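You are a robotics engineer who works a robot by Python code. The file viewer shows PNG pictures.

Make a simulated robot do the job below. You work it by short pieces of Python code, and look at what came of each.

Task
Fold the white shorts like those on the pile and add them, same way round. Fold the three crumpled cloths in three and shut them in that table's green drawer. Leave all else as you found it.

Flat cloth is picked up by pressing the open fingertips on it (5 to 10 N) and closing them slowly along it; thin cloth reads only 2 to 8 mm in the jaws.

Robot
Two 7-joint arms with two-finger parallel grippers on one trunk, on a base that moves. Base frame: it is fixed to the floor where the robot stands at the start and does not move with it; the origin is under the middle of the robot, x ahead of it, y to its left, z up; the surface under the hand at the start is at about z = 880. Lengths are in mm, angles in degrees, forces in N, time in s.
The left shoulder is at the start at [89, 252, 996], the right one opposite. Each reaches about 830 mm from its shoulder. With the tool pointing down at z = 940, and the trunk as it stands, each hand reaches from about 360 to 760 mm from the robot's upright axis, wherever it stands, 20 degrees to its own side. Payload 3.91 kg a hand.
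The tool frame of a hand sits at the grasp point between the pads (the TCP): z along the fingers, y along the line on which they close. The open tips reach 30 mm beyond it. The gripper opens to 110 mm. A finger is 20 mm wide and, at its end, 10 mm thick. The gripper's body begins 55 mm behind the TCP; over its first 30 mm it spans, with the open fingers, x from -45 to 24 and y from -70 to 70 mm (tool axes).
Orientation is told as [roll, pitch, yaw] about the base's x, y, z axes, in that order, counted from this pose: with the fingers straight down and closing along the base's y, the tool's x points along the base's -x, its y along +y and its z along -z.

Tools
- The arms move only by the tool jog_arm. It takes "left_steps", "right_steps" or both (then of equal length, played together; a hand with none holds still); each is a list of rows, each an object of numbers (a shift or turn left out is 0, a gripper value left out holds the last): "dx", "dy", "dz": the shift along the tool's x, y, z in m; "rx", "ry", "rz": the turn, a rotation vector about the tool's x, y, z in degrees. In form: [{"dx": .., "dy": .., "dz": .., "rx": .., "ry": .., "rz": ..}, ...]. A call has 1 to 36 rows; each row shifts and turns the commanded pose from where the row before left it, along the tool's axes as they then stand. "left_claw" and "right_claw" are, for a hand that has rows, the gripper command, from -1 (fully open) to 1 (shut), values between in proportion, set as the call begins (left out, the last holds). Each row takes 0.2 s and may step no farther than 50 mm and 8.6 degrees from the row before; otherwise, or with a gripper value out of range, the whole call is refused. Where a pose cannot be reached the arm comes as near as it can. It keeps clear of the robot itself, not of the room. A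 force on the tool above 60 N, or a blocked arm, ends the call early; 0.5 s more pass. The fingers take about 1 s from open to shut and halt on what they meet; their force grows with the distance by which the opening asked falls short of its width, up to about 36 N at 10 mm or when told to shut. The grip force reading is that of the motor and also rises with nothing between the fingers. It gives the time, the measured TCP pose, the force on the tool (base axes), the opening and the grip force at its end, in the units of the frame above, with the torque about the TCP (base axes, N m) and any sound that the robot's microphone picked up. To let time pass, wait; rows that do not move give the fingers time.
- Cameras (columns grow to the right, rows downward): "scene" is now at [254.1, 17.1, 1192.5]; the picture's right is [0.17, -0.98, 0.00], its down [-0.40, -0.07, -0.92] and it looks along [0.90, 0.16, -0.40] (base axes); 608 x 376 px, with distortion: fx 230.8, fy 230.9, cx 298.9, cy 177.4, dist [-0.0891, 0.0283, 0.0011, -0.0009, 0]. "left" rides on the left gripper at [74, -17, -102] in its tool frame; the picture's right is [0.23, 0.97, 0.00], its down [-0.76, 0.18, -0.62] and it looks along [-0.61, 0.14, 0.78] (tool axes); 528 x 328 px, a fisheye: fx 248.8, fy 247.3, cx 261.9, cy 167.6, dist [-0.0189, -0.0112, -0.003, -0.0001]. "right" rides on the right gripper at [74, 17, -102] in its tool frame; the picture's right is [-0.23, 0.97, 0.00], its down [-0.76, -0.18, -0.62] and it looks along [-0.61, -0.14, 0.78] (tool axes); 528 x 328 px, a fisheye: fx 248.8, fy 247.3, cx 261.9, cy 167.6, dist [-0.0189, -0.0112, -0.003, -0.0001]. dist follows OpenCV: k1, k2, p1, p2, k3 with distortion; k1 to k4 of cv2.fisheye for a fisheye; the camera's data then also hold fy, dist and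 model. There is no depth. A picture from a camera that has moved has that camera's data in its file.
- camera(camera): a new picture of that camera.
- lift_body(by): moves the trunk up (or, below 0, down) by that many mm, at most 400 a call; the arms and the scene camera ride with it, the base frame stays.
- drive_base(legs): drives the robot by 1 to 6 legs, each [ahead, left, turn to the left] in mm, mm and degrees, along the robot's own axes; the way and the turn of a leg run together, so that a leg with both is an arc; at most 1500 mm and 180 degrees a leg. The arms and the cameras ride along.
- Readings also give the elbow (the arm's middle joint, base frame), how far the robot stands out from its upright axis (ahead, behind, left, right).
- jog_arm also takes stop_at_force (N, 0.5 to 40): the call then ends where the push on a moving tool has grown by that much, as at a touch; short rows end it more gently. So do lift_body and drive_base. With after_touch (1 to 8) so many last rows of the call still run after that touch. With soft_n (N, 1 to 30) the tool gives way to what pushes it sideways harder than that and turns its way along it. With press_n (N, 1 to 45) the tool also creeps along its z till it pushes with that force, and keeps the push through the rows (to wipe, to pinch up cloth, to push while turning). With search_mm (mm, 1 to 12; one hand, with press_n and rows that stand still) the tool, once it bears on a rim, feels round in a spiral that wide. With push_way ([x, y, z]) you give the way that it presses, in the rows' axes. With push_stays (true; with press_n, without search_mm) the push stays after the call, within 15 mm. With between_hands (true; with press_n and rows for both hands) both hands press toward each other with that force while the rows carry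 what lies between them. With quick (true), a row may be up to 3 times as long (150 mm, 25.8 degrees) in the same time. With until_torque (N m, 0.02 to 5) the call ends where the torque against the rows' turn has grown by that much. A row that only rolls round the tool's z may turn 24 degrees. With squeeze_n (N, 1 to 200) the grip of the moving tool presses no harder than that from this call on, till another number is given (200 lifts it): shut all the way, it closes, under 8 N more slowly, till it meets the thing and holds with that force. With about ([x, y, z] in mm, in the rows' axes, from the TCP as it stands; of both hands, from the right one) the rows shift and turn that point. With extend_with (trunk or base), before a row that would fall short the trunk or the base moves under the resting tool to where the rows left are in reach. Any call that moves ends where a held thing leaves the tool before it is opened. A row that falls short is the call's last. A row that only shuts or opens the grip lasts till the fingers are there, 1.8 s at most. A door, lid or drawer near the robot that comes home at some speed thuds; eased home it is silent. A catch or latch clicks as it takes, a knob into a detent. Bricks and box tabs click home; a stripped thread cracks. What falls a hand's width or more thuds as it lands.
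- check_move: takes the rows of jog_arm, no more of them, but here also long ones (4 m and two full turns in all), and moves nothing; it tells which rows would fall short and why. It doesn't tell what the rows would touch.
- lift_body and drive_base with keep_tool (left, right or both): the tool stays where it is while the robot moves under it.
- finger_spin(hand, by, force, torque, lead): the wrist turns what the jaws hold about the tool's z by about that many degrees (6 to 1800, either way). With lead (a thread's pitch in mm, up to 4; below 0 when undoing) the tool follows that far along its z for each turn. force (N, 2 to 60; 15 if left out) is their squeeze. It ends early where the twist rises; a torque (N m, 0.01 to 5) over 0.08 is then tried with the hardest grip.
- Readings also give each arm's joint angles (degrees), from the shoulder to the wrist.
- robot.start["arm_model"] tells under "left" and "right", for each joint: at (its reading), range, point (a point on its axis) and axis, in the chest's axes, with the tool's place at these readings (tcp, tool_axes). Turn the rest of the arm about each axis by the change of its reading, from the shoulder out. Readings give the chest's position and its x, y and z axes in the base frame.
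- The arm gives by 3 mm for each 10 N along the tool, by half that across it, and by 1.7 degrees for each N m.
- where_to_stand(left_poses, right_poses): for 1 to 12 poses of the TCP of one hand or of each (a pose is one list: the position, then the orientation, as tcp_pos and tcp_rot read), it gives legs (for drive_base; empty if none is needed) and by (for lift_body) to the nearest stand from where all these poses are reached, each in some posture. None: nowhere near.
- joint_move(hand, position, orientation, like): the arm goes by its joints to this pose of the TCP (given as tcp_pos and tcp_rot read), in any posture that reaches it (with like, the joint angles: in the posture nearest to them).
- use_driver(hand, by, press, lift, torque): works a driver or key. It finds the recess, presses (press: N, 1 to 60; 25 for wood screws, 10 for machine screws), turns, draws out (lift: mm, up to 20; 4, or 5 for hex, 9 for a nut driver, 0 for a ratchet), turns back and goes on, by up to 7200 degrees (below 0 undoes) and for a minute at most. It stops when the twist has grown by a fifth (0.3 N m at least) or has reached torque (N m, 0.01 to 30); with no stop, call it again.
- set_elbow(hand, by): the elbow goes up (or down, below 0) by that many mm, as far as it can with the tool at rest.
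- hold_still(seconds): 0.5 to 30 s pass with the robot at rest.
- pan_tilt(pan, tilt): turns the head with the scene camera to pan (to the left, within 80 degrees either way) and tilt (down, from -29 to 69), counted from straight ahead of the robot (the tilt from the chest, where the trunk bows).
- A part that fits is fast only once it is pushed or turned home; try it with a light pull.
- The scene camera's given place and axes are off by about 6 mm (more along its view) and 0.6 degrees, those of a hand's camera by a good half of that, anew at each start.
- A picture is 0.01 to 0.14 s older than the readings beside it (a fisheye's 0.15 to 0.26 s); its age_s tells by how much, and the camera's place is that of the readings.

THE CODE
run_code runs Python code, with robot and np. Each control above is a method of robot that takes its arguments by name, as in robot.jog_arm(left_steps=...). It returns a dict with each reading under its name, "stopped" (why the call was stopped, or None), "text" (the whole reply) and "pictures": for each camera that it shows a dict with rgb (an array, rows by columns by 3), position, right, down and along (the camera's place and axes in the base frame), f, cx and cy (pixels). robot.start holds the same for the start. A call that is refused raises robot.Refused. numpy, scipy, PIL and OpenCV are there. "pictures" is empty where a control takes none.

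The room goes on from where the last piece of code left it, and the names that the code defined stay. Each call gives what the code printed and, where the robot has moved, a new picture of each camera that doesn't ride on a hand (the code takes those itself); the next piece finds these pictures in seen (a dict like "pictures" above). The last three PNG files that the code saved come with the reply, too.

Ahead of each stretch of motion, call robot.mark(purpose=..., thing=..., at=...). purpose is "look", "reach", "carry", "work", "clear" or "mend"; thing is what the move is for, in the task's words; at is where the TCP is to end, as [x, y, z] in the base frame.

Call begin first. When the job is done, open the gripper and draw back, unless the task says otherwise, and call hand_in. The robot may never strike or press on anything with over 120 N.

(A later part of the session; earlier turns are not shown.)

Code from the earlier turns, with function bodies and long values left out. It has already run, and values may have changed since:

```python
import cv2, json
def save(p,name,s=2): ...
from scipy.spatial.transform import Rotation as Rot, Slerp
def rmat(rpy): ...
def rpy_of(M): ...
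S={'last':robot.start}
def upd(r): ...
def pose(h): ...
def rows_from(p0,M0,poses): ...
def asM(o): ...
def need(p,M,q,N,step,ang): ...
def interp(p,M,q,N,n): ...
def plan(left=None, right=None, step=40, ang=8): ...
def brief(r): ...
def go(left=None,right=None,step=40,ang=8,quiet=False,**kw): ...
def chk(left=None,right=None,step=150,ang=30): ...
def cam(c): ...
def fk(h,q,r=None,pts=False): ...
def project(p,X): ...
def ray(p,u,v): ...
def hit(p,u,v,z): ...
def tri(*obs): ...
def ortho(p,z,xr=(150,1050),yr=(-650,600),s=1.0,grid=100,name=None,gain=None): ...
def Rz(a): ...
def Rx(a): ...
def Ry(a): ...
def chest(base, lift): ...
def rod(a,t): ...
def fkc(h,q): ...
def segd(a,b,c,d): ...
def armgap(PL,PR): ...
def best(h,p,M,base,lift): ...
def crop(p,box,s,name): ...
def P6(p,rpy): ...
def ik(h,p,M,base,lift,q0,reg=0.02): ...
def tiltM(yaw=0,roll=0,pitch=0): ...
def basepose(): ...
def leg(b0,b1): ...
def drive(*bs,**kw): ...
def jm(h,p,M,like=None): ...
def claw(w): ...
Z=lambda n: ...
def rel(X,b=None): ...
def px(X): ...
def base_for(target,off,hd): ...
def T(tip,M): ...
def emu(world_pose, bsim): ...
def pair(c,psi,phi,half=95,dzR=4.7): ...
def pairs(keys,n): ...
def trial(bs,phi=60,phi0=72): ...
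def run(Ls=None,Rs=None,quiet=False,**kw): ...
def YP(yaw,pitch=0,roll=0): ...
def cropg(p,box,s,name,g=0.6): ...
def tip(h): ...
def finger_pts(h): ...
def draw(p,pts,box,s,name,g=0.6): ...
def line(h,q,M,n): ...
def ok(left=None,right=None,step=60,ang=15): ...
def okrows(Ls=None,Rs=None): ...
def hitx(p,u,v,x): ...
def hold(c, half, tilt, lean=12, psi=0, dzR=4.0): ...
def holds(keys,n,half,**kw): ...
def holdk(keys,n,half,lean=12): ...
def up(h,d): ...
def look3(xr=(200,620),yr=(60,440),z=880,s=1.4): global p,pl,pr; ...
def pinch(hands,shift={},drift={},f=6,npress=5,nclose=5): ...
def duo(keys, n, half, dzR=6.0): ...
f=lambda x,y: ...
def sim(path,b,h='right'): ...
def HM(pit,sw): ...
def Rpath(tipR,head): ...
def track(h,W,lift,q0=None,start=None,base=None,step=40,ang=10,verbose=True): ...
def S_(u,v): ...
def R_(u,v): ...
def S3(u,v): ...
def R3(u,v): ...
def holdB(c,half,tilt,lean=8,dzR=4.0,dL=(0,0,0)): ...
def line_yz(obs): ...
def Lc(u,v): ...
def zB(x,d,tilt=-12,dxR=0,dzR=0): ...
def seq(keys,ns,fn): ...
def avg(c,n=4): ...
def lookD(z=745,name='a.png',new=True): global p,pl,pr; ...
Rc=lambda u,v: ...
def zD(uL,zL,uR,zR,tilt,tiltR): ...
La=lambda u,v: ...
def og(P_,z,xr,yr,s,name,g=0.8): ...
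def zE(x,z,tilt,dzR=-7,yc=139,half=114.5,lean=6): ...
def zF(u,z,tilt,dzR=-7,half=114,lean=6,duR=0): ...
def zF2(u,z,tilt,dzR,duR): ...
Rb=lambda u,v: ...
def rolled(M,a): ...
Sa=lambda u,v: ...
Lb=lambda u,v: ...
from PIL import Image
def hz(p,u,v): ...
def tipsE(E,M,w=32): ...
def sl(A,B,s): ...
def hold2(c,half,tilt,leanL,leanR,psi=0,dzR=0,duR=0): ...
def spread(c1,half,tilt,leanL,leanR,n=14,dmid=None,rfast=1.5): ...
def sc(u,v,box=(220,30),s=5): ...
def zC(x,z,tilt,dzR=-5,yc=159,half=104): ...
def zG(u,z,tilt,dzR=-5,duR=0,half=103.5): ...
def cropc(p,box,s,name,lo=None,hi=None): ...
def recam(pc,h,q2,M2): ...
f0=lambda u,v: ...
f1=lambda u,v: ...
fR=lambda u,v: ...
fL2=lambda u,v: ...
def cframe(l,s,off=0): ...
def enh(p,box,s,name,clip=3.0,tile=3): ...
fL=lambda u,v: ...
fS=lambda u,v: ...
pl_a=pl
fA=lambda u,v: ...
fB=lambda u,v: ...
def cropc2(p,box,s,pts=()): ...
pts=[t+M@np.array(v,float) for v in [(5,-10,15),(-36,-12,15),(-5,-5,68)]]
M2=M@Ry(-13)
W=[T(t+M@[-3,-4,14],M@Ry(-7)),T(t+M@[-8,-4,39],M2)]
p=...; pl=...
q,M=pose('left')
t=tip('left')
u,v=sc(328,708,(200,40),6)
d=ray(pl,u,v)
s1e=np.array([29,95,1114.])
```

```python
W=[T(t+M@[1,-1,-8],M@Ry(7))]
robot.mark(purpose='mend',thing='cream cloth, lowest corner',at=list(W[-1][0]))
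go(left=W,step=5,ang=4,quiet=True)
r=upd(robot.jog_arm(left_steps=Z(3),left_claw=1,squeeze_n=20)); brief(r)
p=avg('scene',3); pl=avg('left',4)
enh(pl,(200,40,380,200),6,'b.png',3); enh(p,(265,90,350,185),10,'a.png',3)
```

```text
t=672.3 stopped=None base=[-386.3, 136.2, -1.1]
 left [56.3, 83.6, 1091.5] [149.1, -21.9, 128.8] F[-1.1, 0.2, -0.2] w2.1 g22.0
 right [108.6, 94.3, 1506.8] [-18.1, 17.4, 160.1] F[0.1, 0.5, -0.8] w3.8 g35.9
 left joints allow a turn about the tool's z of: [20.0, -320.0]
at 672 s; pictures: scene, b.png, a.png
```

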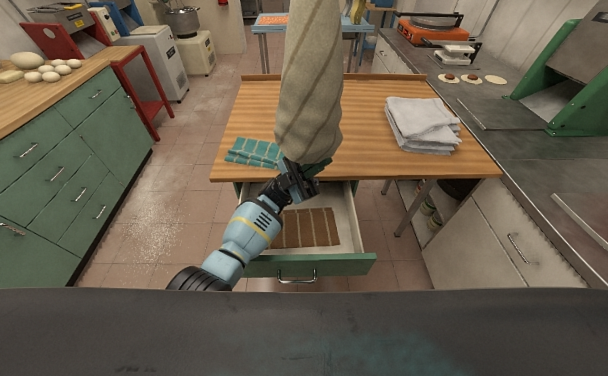

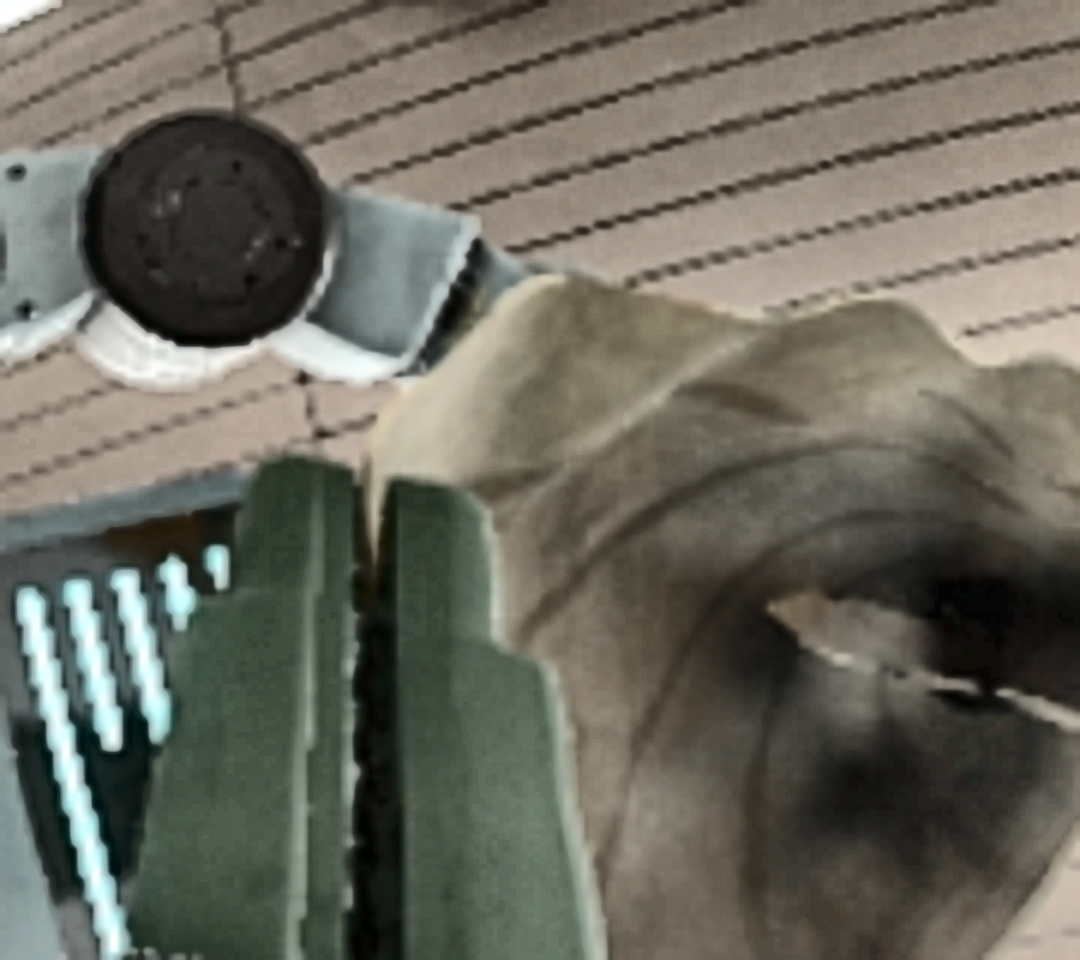

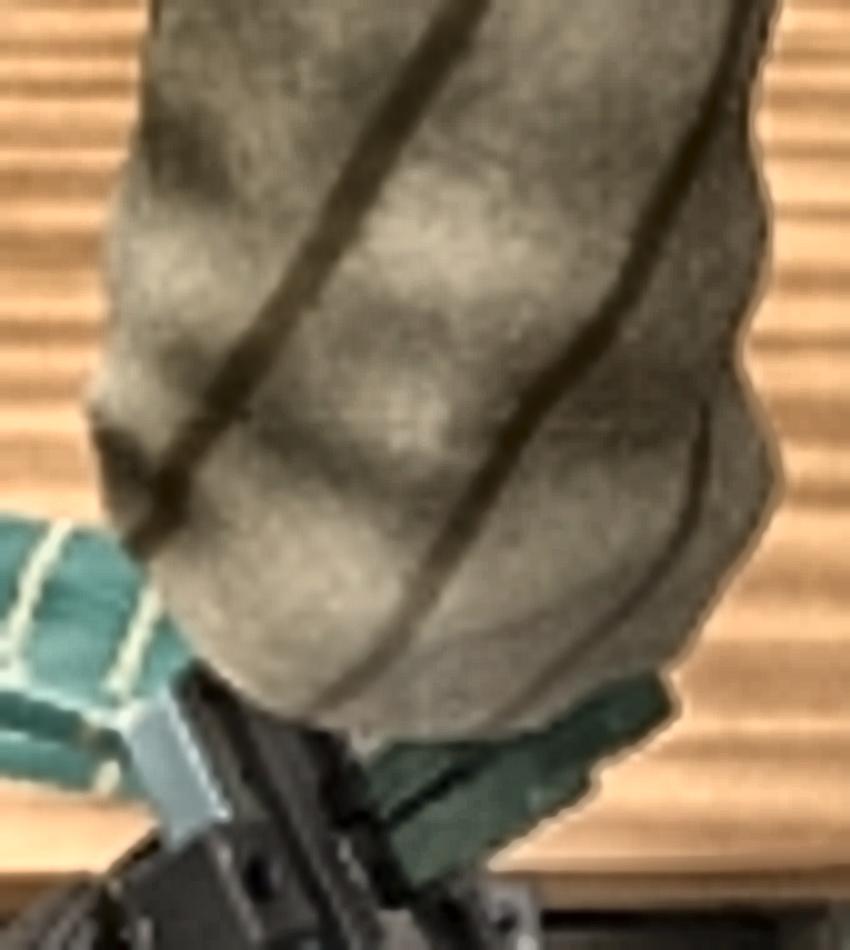

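```python
WL=[T((65,130,1165),sl(pose('left')[1],YP(-90,-110),0.6)),T((85,190,1235),YP(-90,-85)),T((105,195,1310),YP(-90,-55)),T((110,150,1370),Ry(-10)@YP(-90,-25))]
WR=[T((115,40,1455),Rx(12)@Ry(-18)@YP(140,0)),T((110,-50,1380),Ry(-10)@YP(110,-10)),T((105,-95,1260),YP(92,-25)),T((105,-70,1140),YP(90,-42))]
for a,b in zip(WL,WR): print(np.linalg.norm((a[0]+30*a[1][:,2])-(b[0]+30*b[1][:,2])).round())
WR2=[T((95,-130,1150),YP(90,-62))]
if ok(left=WL+WL[-1:],right=WR+WR2):
    robot.mark(purpose='mend',thing='cream cloth, change ends',at=list(WL[-1][0]))
    go(left=WL,right=WR,step=25,ang=6)
    if S['last']['left_grip_width']>1.5:
        robot.mark(purpose='clear',thing='cream cloth',at=list(WR2[-1][0]))
        go(right=[(pose('right')[0]-5*pose('right')[1][:,2],pose('right')[1])]+WR2,step=12,ang=4,right_claw=claw(32))
    robot.hold_still(seconds=4)
    p=avg('scene',3); pl=avg('left',2); pr=avg('right',2)
    cropg(p,(220,0,390,260),4,'a.png',0.7); cropg(pl,(0,0,528,328),2,'b.png',0.7); cropg(pr,(0,0,528,328),2,'c.png',0.7)
```

```text
308.0
282.0
294.0
318.0
t=678.0 stopped=None base=[-386.3, 136.1, -1.1]
 left [105.4, 162.8, 1396.9] [11.1, -24.5, -94.7] F[-0.2, 0.0, -0.2] w2.1 g21.5
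 right [104.1, -89.9, 1161.9] [0.0, -42.1, 89.7] F[0.4, 0.5, -0.9] w3.8 g36.2
 left joints allow a turn about the tool's z of: [140.0, -210.0] | right joints allow a turn about the tool's z of: [250.0, -120.0]
t=680.2 stopped=None base=[-386.3, 136.2, -1.1]
 left [105.4, 163.1, 1397.4] [11.1, -24.6, -94.8] F[-0.3, 0.0, -0.1] w2.1 g22.0
 right [96.3, -156.8, 1164.7] [0.0, -61.9, 90.1] F[-0.1, 0.7, -0.2] w31.7 g0.1
 right joints allow a turn about the tool's z of: [260.0, -100.0]
at 688 s; pictures: scene, a.png, b.png, c.png
```

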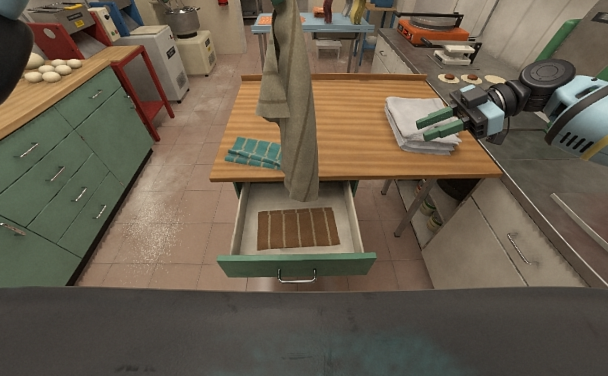

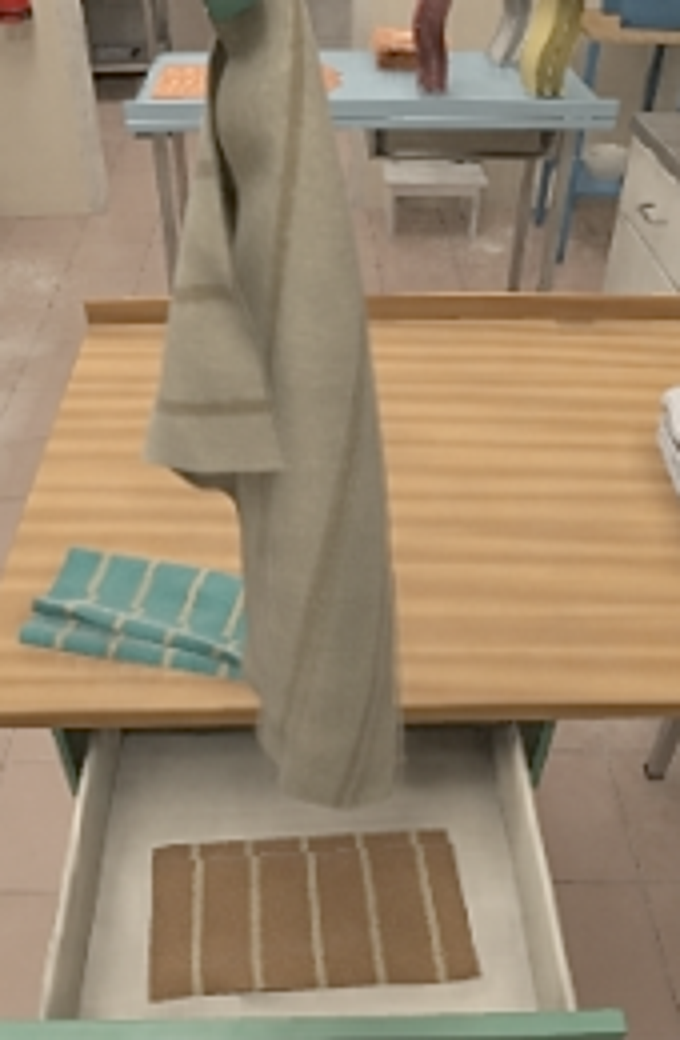

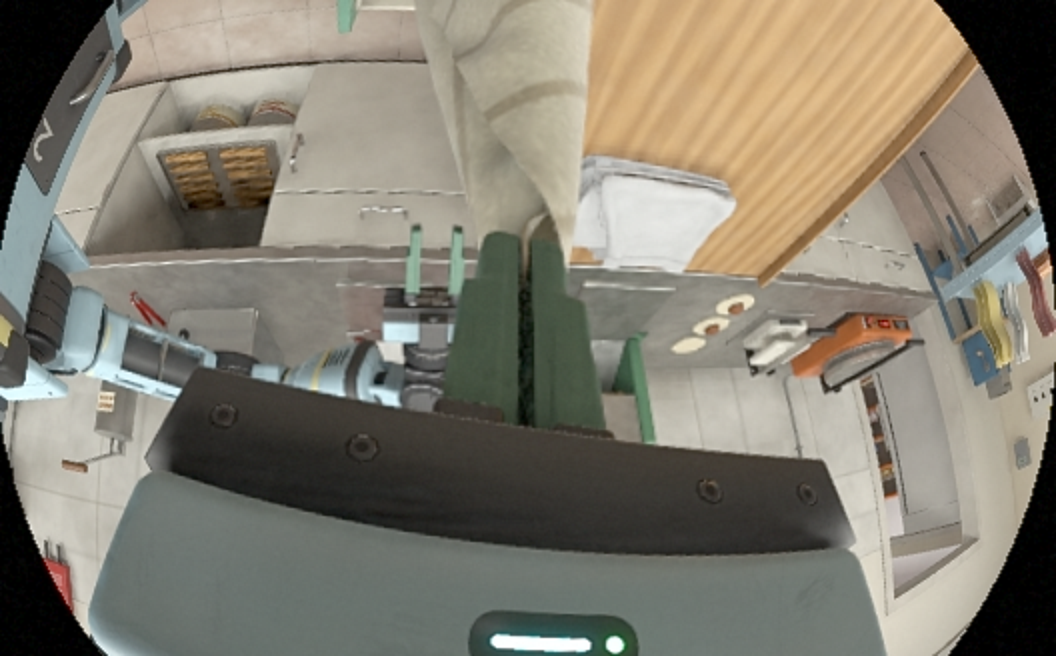

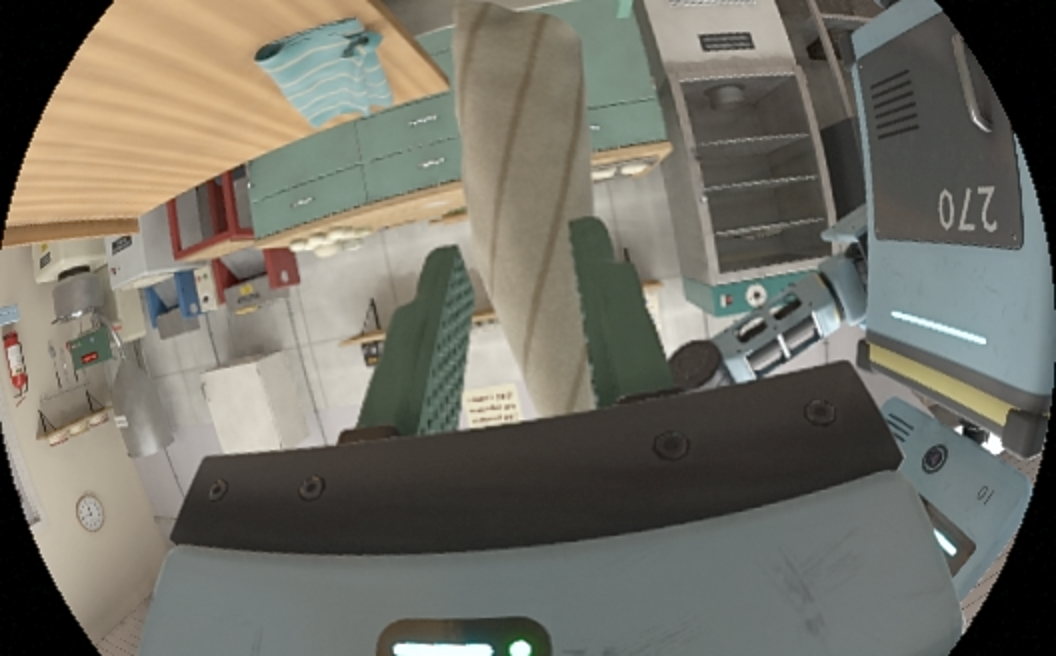

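```python
for yaw in (-90,-120,-150,-180,-215):
  for pos in [(110,150,1370),(120,220,1350)]:
    out=[]
    for ln in (20,35,50):
        r=robot.check_move(**plan([T(pos,YP(yaw,ln))],None,60,15)); out.append(r['text'].startswith('every'))
    print(yaw,pos,out)
cropg(pl,(180,0,330,160),6,'b.png',0.8); cropg(p,(245,0,335,140),7,'a.png',0.8)
```

```text
-90 (110, 150, 1370) [False, False, False]
-90 (120, 220, 1350) [True, False, False]
-120 (110, 150, 1370) [True, False, False]
-120 (120, 220, 1350) [True, True, True]
-150 (110, 150, 1370) [True, True, True]
-150 (120, 220, 1350) [True, True, True]
-180 (110, 150, 1370) [True, True, True]
-180 (120, 220, 1350) [True, True, True]
-215 (110, 150, 1370) [True, True, True]
-215 (120, 220, 1350) [True, True, True]
at 688 s; pictures: scene, b.png, a.png
```

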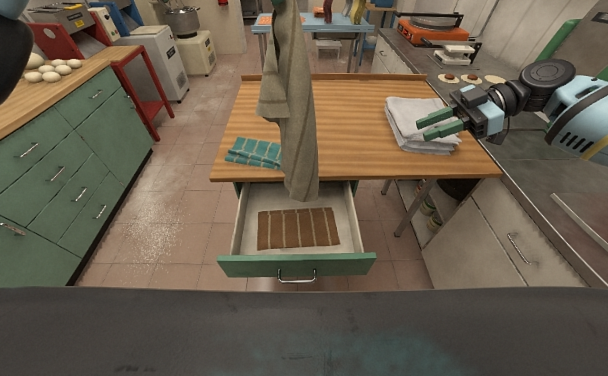

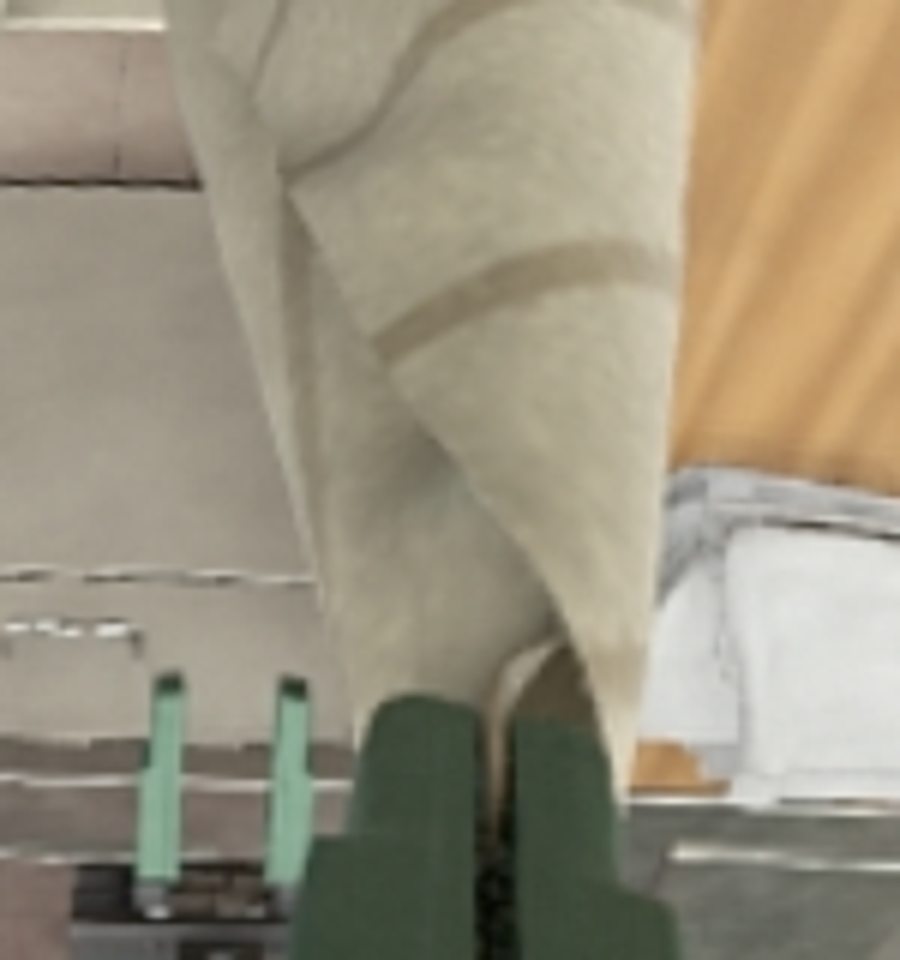

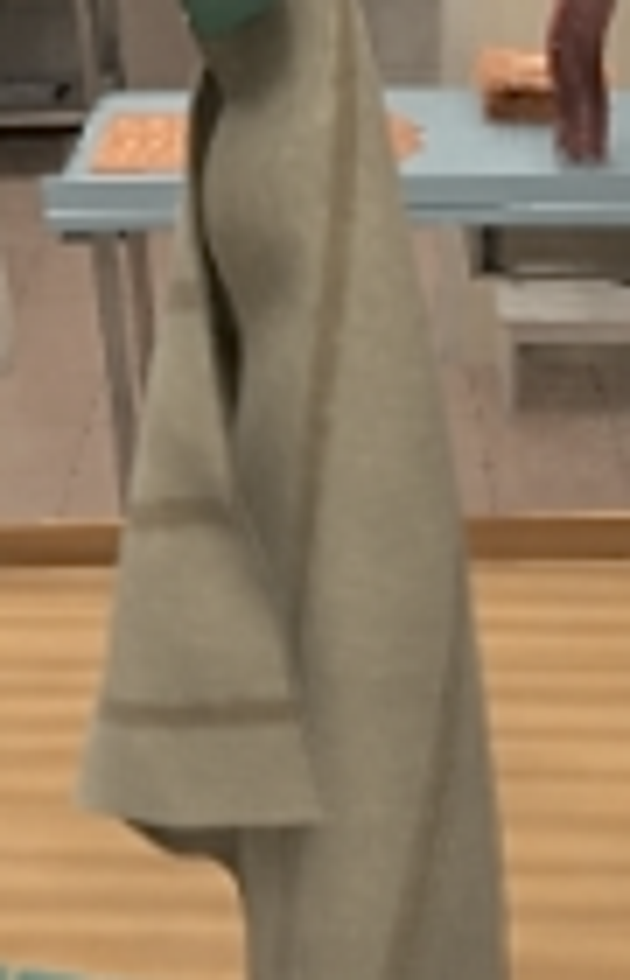

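```python
W=[T((115,200,1360),Ry(-10)@YP(-100,10)),T((120,220,1360),YP(-130,45))]
if ok(left=W):
    robot.mark(purpose='work',thing='cream cloth',at=list(W[-1][0]))
    go(left=W,step=20,ang=7)
    robot.hold_still(seconds=4)
    p=avg('scene',3); pl=avg('left',2); pr=avg('right',2)
    cropg(p,(190,0,360,260),4,'a.png',0.7); cropg(pl,(0,0,528,328),2,'b.png',0.7); cropg(pr,(0,0,528,328),2,'c.png',0.7)
```

```text
t=690.8 stopped=None base=[-386.3, 136.2, -1.1]
 left [105.9, 203.0, 1380.9] [0.0, 45.0, -130.0] F[-0.3, -0.9, -0.7] w2.1 g21.3
 right [95.8, -156.6, 1164.9] [0.1, -61.9, 90.1] F[0.0, 0.6, -0.5] w31.7 g0.0
 left joints allow a turn about the tool's z of: [90.0, -190.0]
at 695 s; pictures: scene, a.png, b.png, c.png
```

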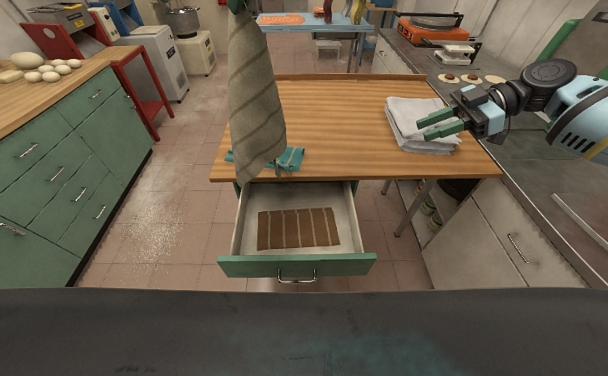

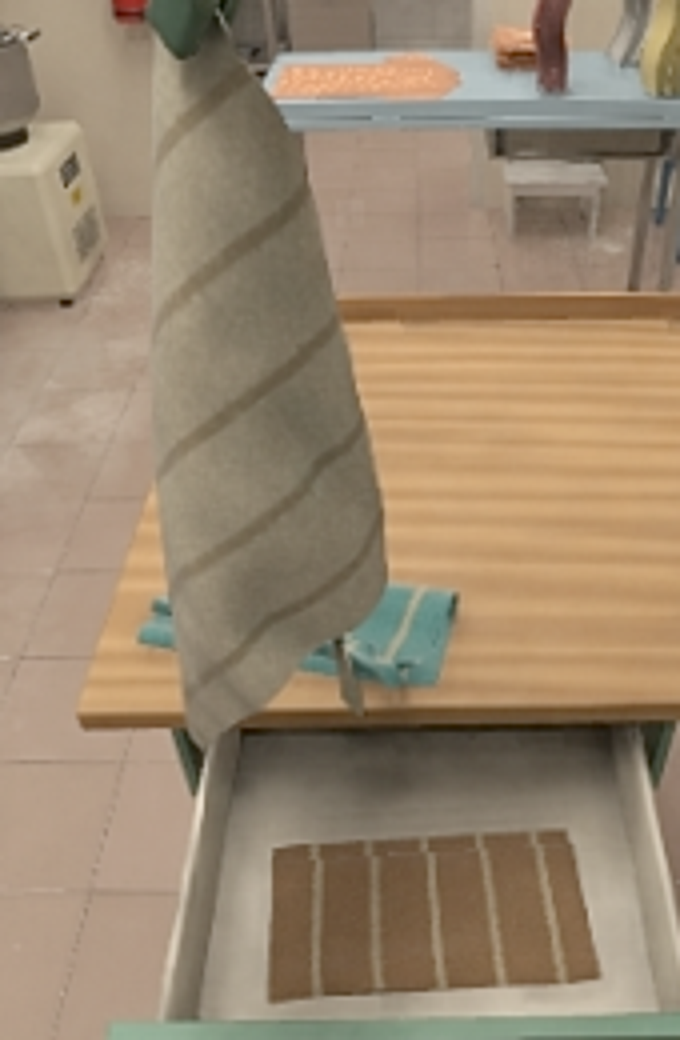

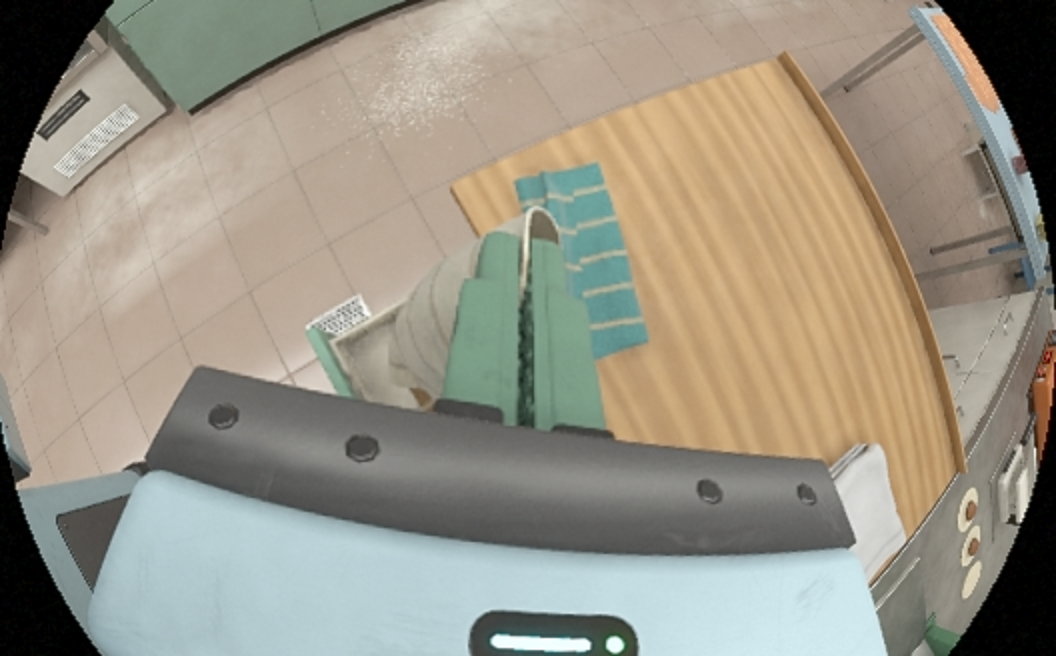

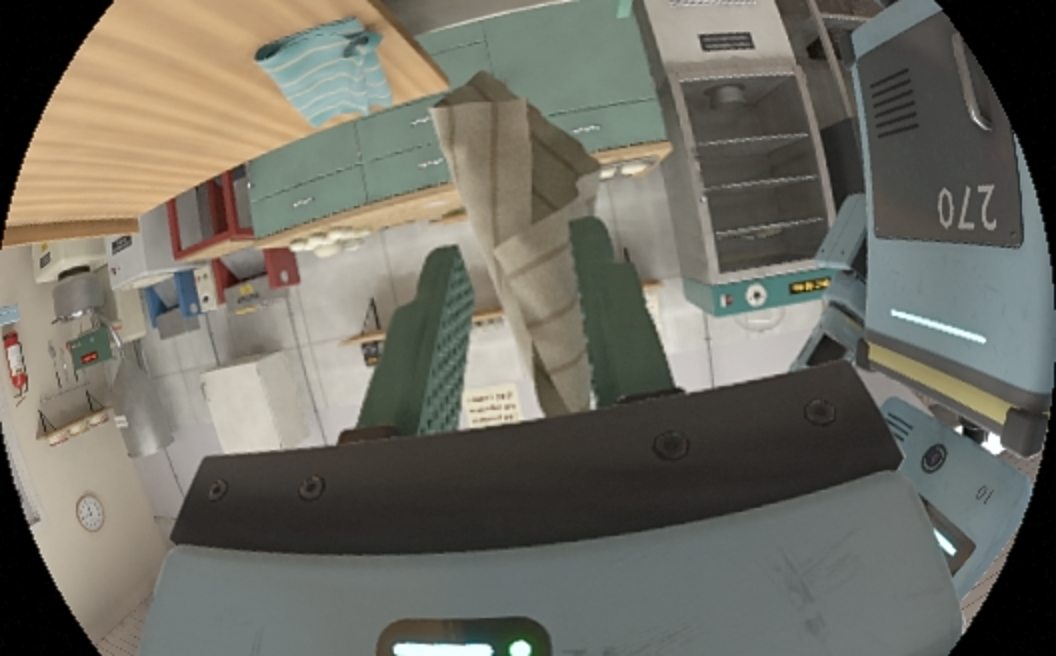

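```python
WL=[T((125,150,1370),YP(-210,42))]; WR=[T((125,-40,1115),YP(105,-100))]
print(ok(right=WR+[T((95,70,1135),YP(110,-100))]))
if ok(left=WL,right=WR):
    robot.mark(purpose='reach',thing='cream cloth, second corner',at=list(WR[-1][0]))
    go(left=WL,right=WR,step=15,ang=3.5)
    for i in range(3):
        robot.hold_still(seconds=3)
        p=avg('scene',2); pr=avg('right',2)
        globals()['im%d'%i]=np.hstack([draw(p,[],(230,20,370,200),3,None,0.7),draw(pr,[],(170,20,370,200),3,None,0.7)])
    Image.fromarray(np.vstack([im1,im2])).save('a.png'); Image.fromarray(im0).save('b.png')
```

```text
True
t=700.4 stopped=None base=[-386.3, 136.2, -1.1]
 left [107.7, 160.7, 1393.1] [0.0, 42.0, 150.4] F[-0.5, -0.3, -0.5] w2.1 g21.5
 right [132.8, -67.8, 1109.5] [-178.9, -79.8, -76.1] F[-0.1, 1.0, -0.3] w31.7 g0.1
 left joints allow a turn about the tool's z of: [30.0, -330.0] | right joints allow a turn about the tool's z of: [260.0, -90.0]
at 711 s; pictures: scene, a.png, b.png
```

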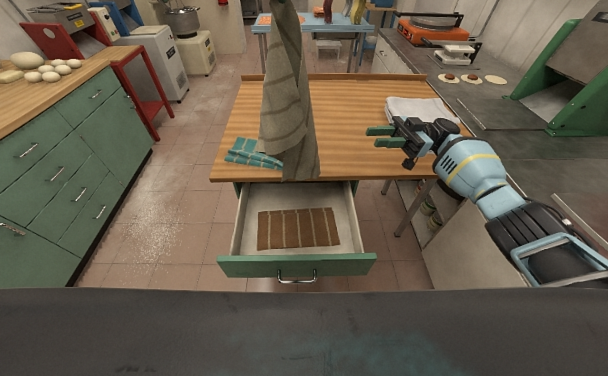

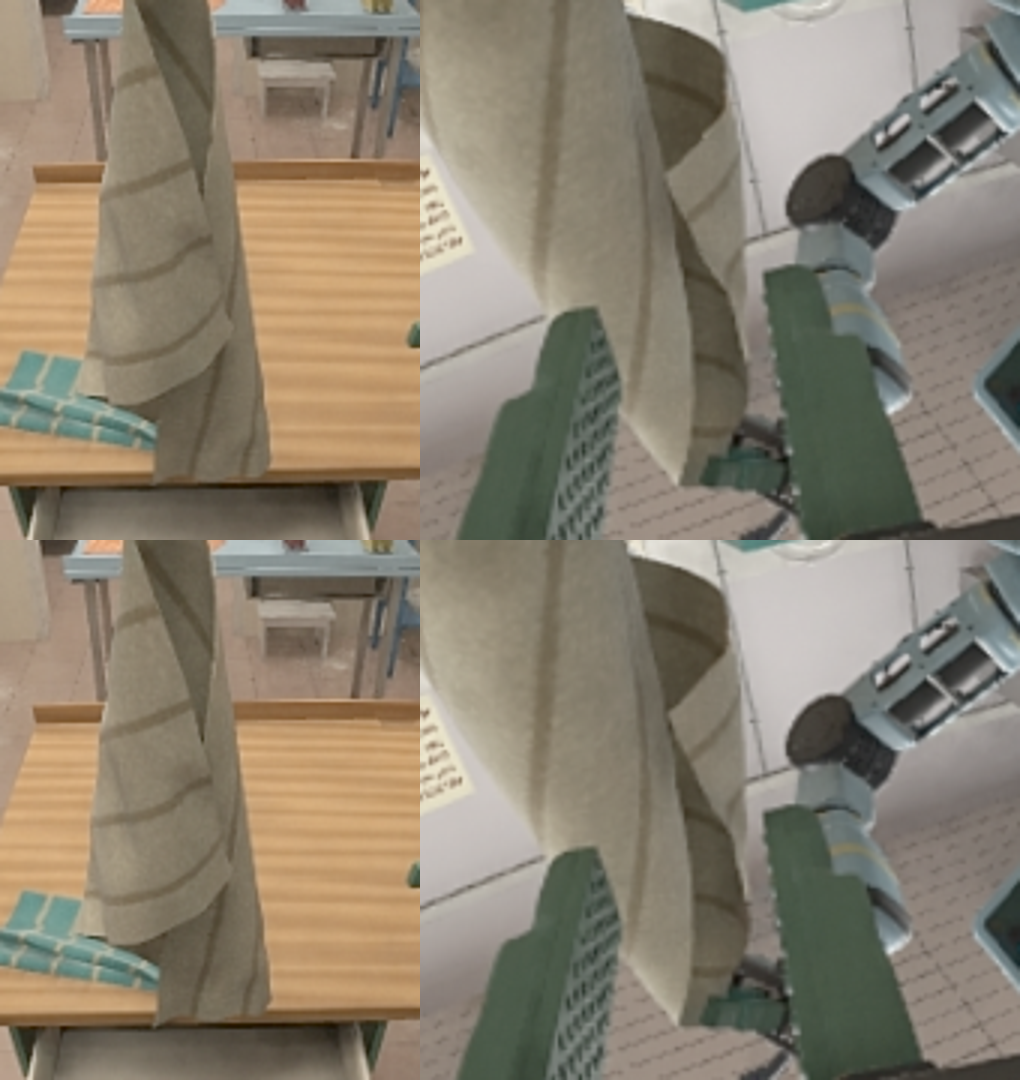

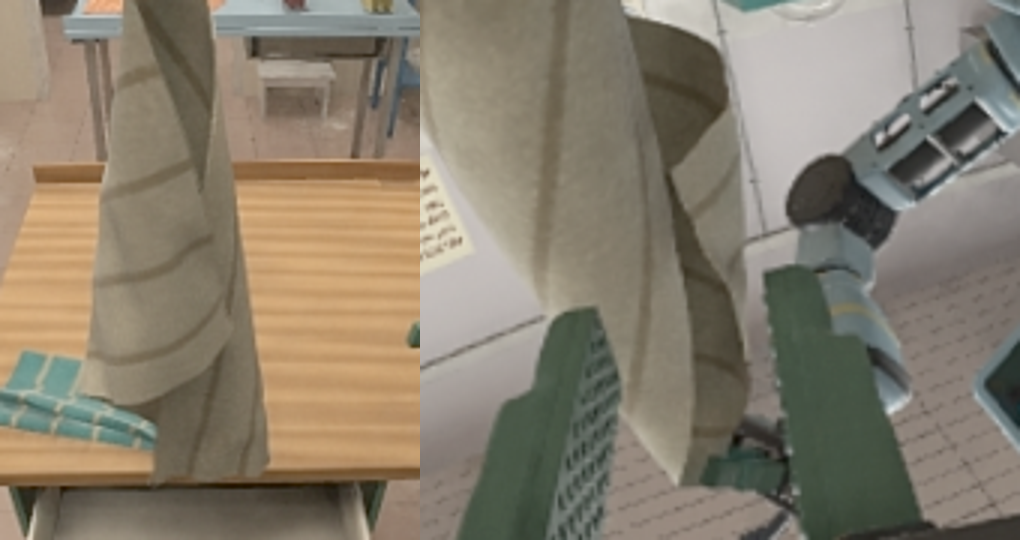

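```python
p=avg('scene',6); pr=avg('right',6); pl=avg('left',3)
enh(pr,(200,10,310,160),7,'b.png',3); enh(p,(245,60,335,190),8,'a.png',3); cropg(pl,(0,0,528,328),2,'c.png',0.8)
```

```text
at 711 s; pictures: b.png, a.png, c.png
```

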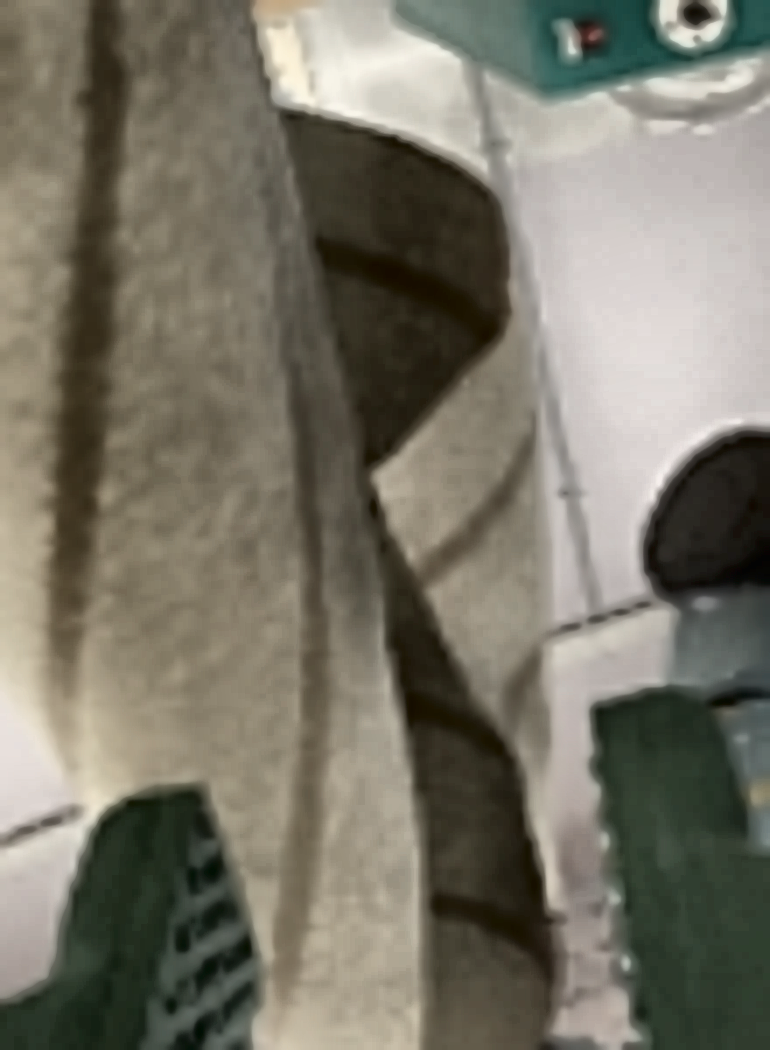

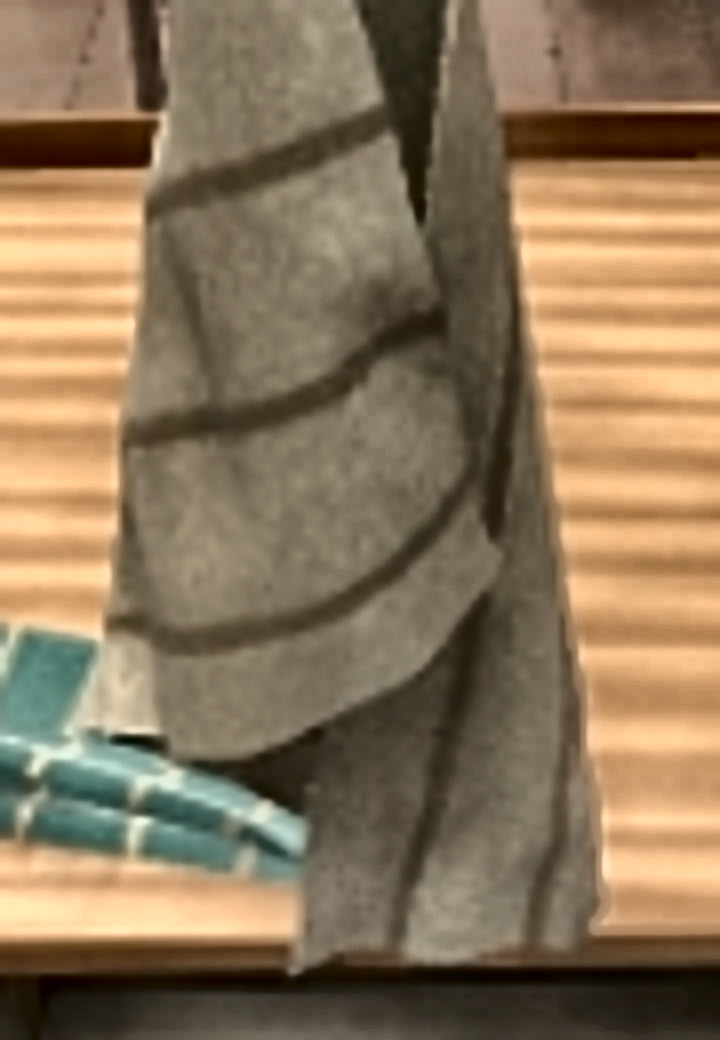

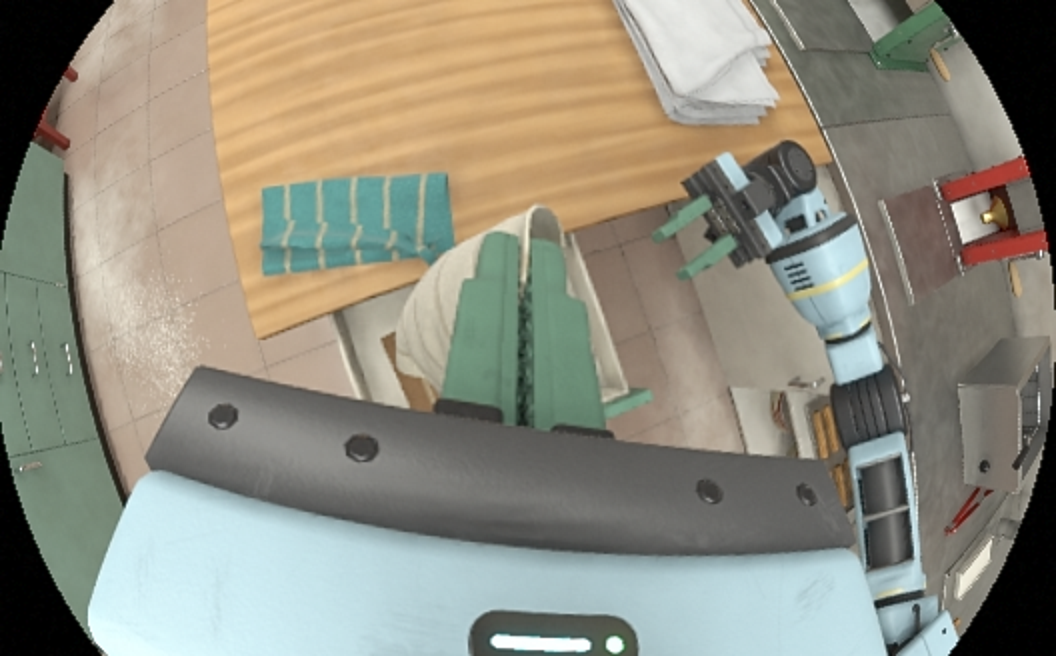

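```python
fR=lambda u,v:(pr,*sc(u,v,(200,10),7)); fS=lambda u,v:(p,*sc(u,v,(245,60),8))
for nm,o in [('D',(fR(372,472),fS(503,555))),('s5end',(fR(425,585),fS(478,470))),('s4end',(fR(508,745),fS(445,320))),('s3end',(fR(552,965),fS(390,115))),('long1',(fR(440,405),fS(460,625))),('long1b',(fR(440,405),fS(420,670))),('long2',(fR(505,335),fS(420,670))),('long2b',(fR(505,335),fS(340,715))),('long3',(fR(505,220),fS(220,758))),('long3b',(fR(495,195),fS(170,750)))]:
    X,e=tri(*o); print(nm,X.round(),e)
print(pr['position'].round())
for uv in [(265,50),(300,190),(340,340),(368,480),(400,680),(425,850)]:
    d=ray(*fR(*uv)); c=pr['position']; print(uv,[(c+d*(y-c[1])/d[1]).round() for y in (80,100,120,140)])
for uv in [(305,880),(315,750),(425,230),(520,280),(565,600),(600,850)]:
    print('scene',uv,[hitx(*fS(*uv),x).round() for x in (90,110,130)])
```

```text
D [  99.  109. 1151.] [np.float64(1.4), np.float64(1.4)]
s5end [  94.  116. 1180.] [np.float64(1.8), np.float64(1.8)]
s4end [  85.  123. 1226.] [np.float64(2.8), np.float64(2.8)]
s3end [  85.  128. 1280.] [np.float64(12.6), np.float64(12.6)]
long1 [  81.  120. 1146.] [np.float64(3.9), np.float64(3.9)]
long1b [  76.  129. 1145.] [np.float64(10.4), np.float64(10.4)]
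long2 [  65.  131. 1143.] [np.float64(2.2), np.float64(2.2)]
long2b [  56.  149. 1146.] [np.float64(9.1), np.float64(9.1)]
long3 [  46.  179. 1137.] [np.float64(4.9), np.float64(4.9)]
long3b [  45.  191. 1137.] [np.float64(2.3), np.float64(2.3)]
[ 139. -157. 1018.]
(265, 50) [array([ 102.,   80., 1069.]), array([  99.,  100., 1073.]), array([  96.,  120., 1077.]), array([  92.,  140., 1082.])]
(300, 190) [array([ 103.,   80., 1091.]), array([ 100.,  100., 1097.]), array([  97.,  120., 1103.]), array([  94.,  140., 1109.])]
(340, 340) [array([ 103.,   80., 1115.]), array([ 100.,  100., 1123.]), array([  97.,  120., 1132.]), array([  94.,  140., 1140.])]
(368, 480) [array([ 105.,   80., 1139.]), array([ 102.,  100., 1149.]), array([  99.,  120., 1160.]), array([  96.,  140., 1170.])]
(400, 680) [array([ 109.,   80., 1176.]), array([ 107.,  100., 1190.]), array([ 104.,  120., 1203.]), array([ 102.,  140., 1216.])]
(425, 850) [array([ 113.,   80., 1212.]), array([ 111.,  100., 1228.]), array([ 109.,  120., 1245.]), array([ 107.,  140., 1261.])]
scene (305, 880) [array([  90.,  165., 1041.]), array([ 110.,  167., 1021.]), array([ 130.,  168., 1000.])]
scene (315, 750) [array([  90.,  160., 1092.]), array([ 110.,  161., 1074.]), array([ 130.,  162., 1056.])]
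scene (425, 230) [array([  90.,  129., 1242.]), array([ 110.,  129., 1232.]), array([ 130.,  129., 1222.])]
scene (520, 280) [array([  90.,  108., 1230.]), array([ 110.,  107., 1220.]), array([ 130.,  106., 1209.])]
scene (565, 600) [array([  90.,   94., 1142.]), array([ 110.,   92., 1127.]), array([ 130.,   90., 1112.])]
scene (600, 850) [array([  90.,   79., 1052.]), array([ 110.,   76., 1032.]), array([ 130.,   74., 1012.])]
at 711 s; pictures: none, as the robot has not moved
```

```python
q,M=pose('left'); t=tip('left')
ax=np.cross([0,0,-1.],M[:,1]); ax/=np.linalg.norm(ax)
Mt=Rot.from_rotvec(np.radians(35)*ax).as_matrix()@M; print(Mt.round(2))
W=[T(t+[5,8,0],Mt)]
if ok(left=W):
    robot.mark(purpose='work',thing='cream cloth',at=list(W[-1][0]))
    go(left=W,step=10,ang=3.5)
    robot.hold_still(seconds=4)
    p=avg('scene',4); pr=avg('right',4); pl=avg('left',3)
    enh(pr,(170,0,350,180),6,'b.png',3); enh(p,(235,0,345,200),5,'a.png',3); cropg(pl,(0,0,528,328),2,'c.png',0.8)
```

```text
[[ 0.84 -0.4   0.37]
 [-0.03 -0.71 -0.7 ]
 [ 0.55  0.57 -0.61]]
t=714.1 stopped=None base=[-386.3, 136.2, -1.1]
 left [119.6, 179.8, 1388.9] [43.6, 33.0, 177.6] F[-0.7, 0.1, -0.2] w2.1 g21.8
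 right [132.6, -68.0, 1109.4] [-179.2, -79.9, -75.8] F[-0.1, 0.7, -0.4] w31.7 g0.0
 left joints allow a turn about the tool's z of: [40.0, -330.0]
at 719 s; pictures: scene, b.png, a.png, c.png
```

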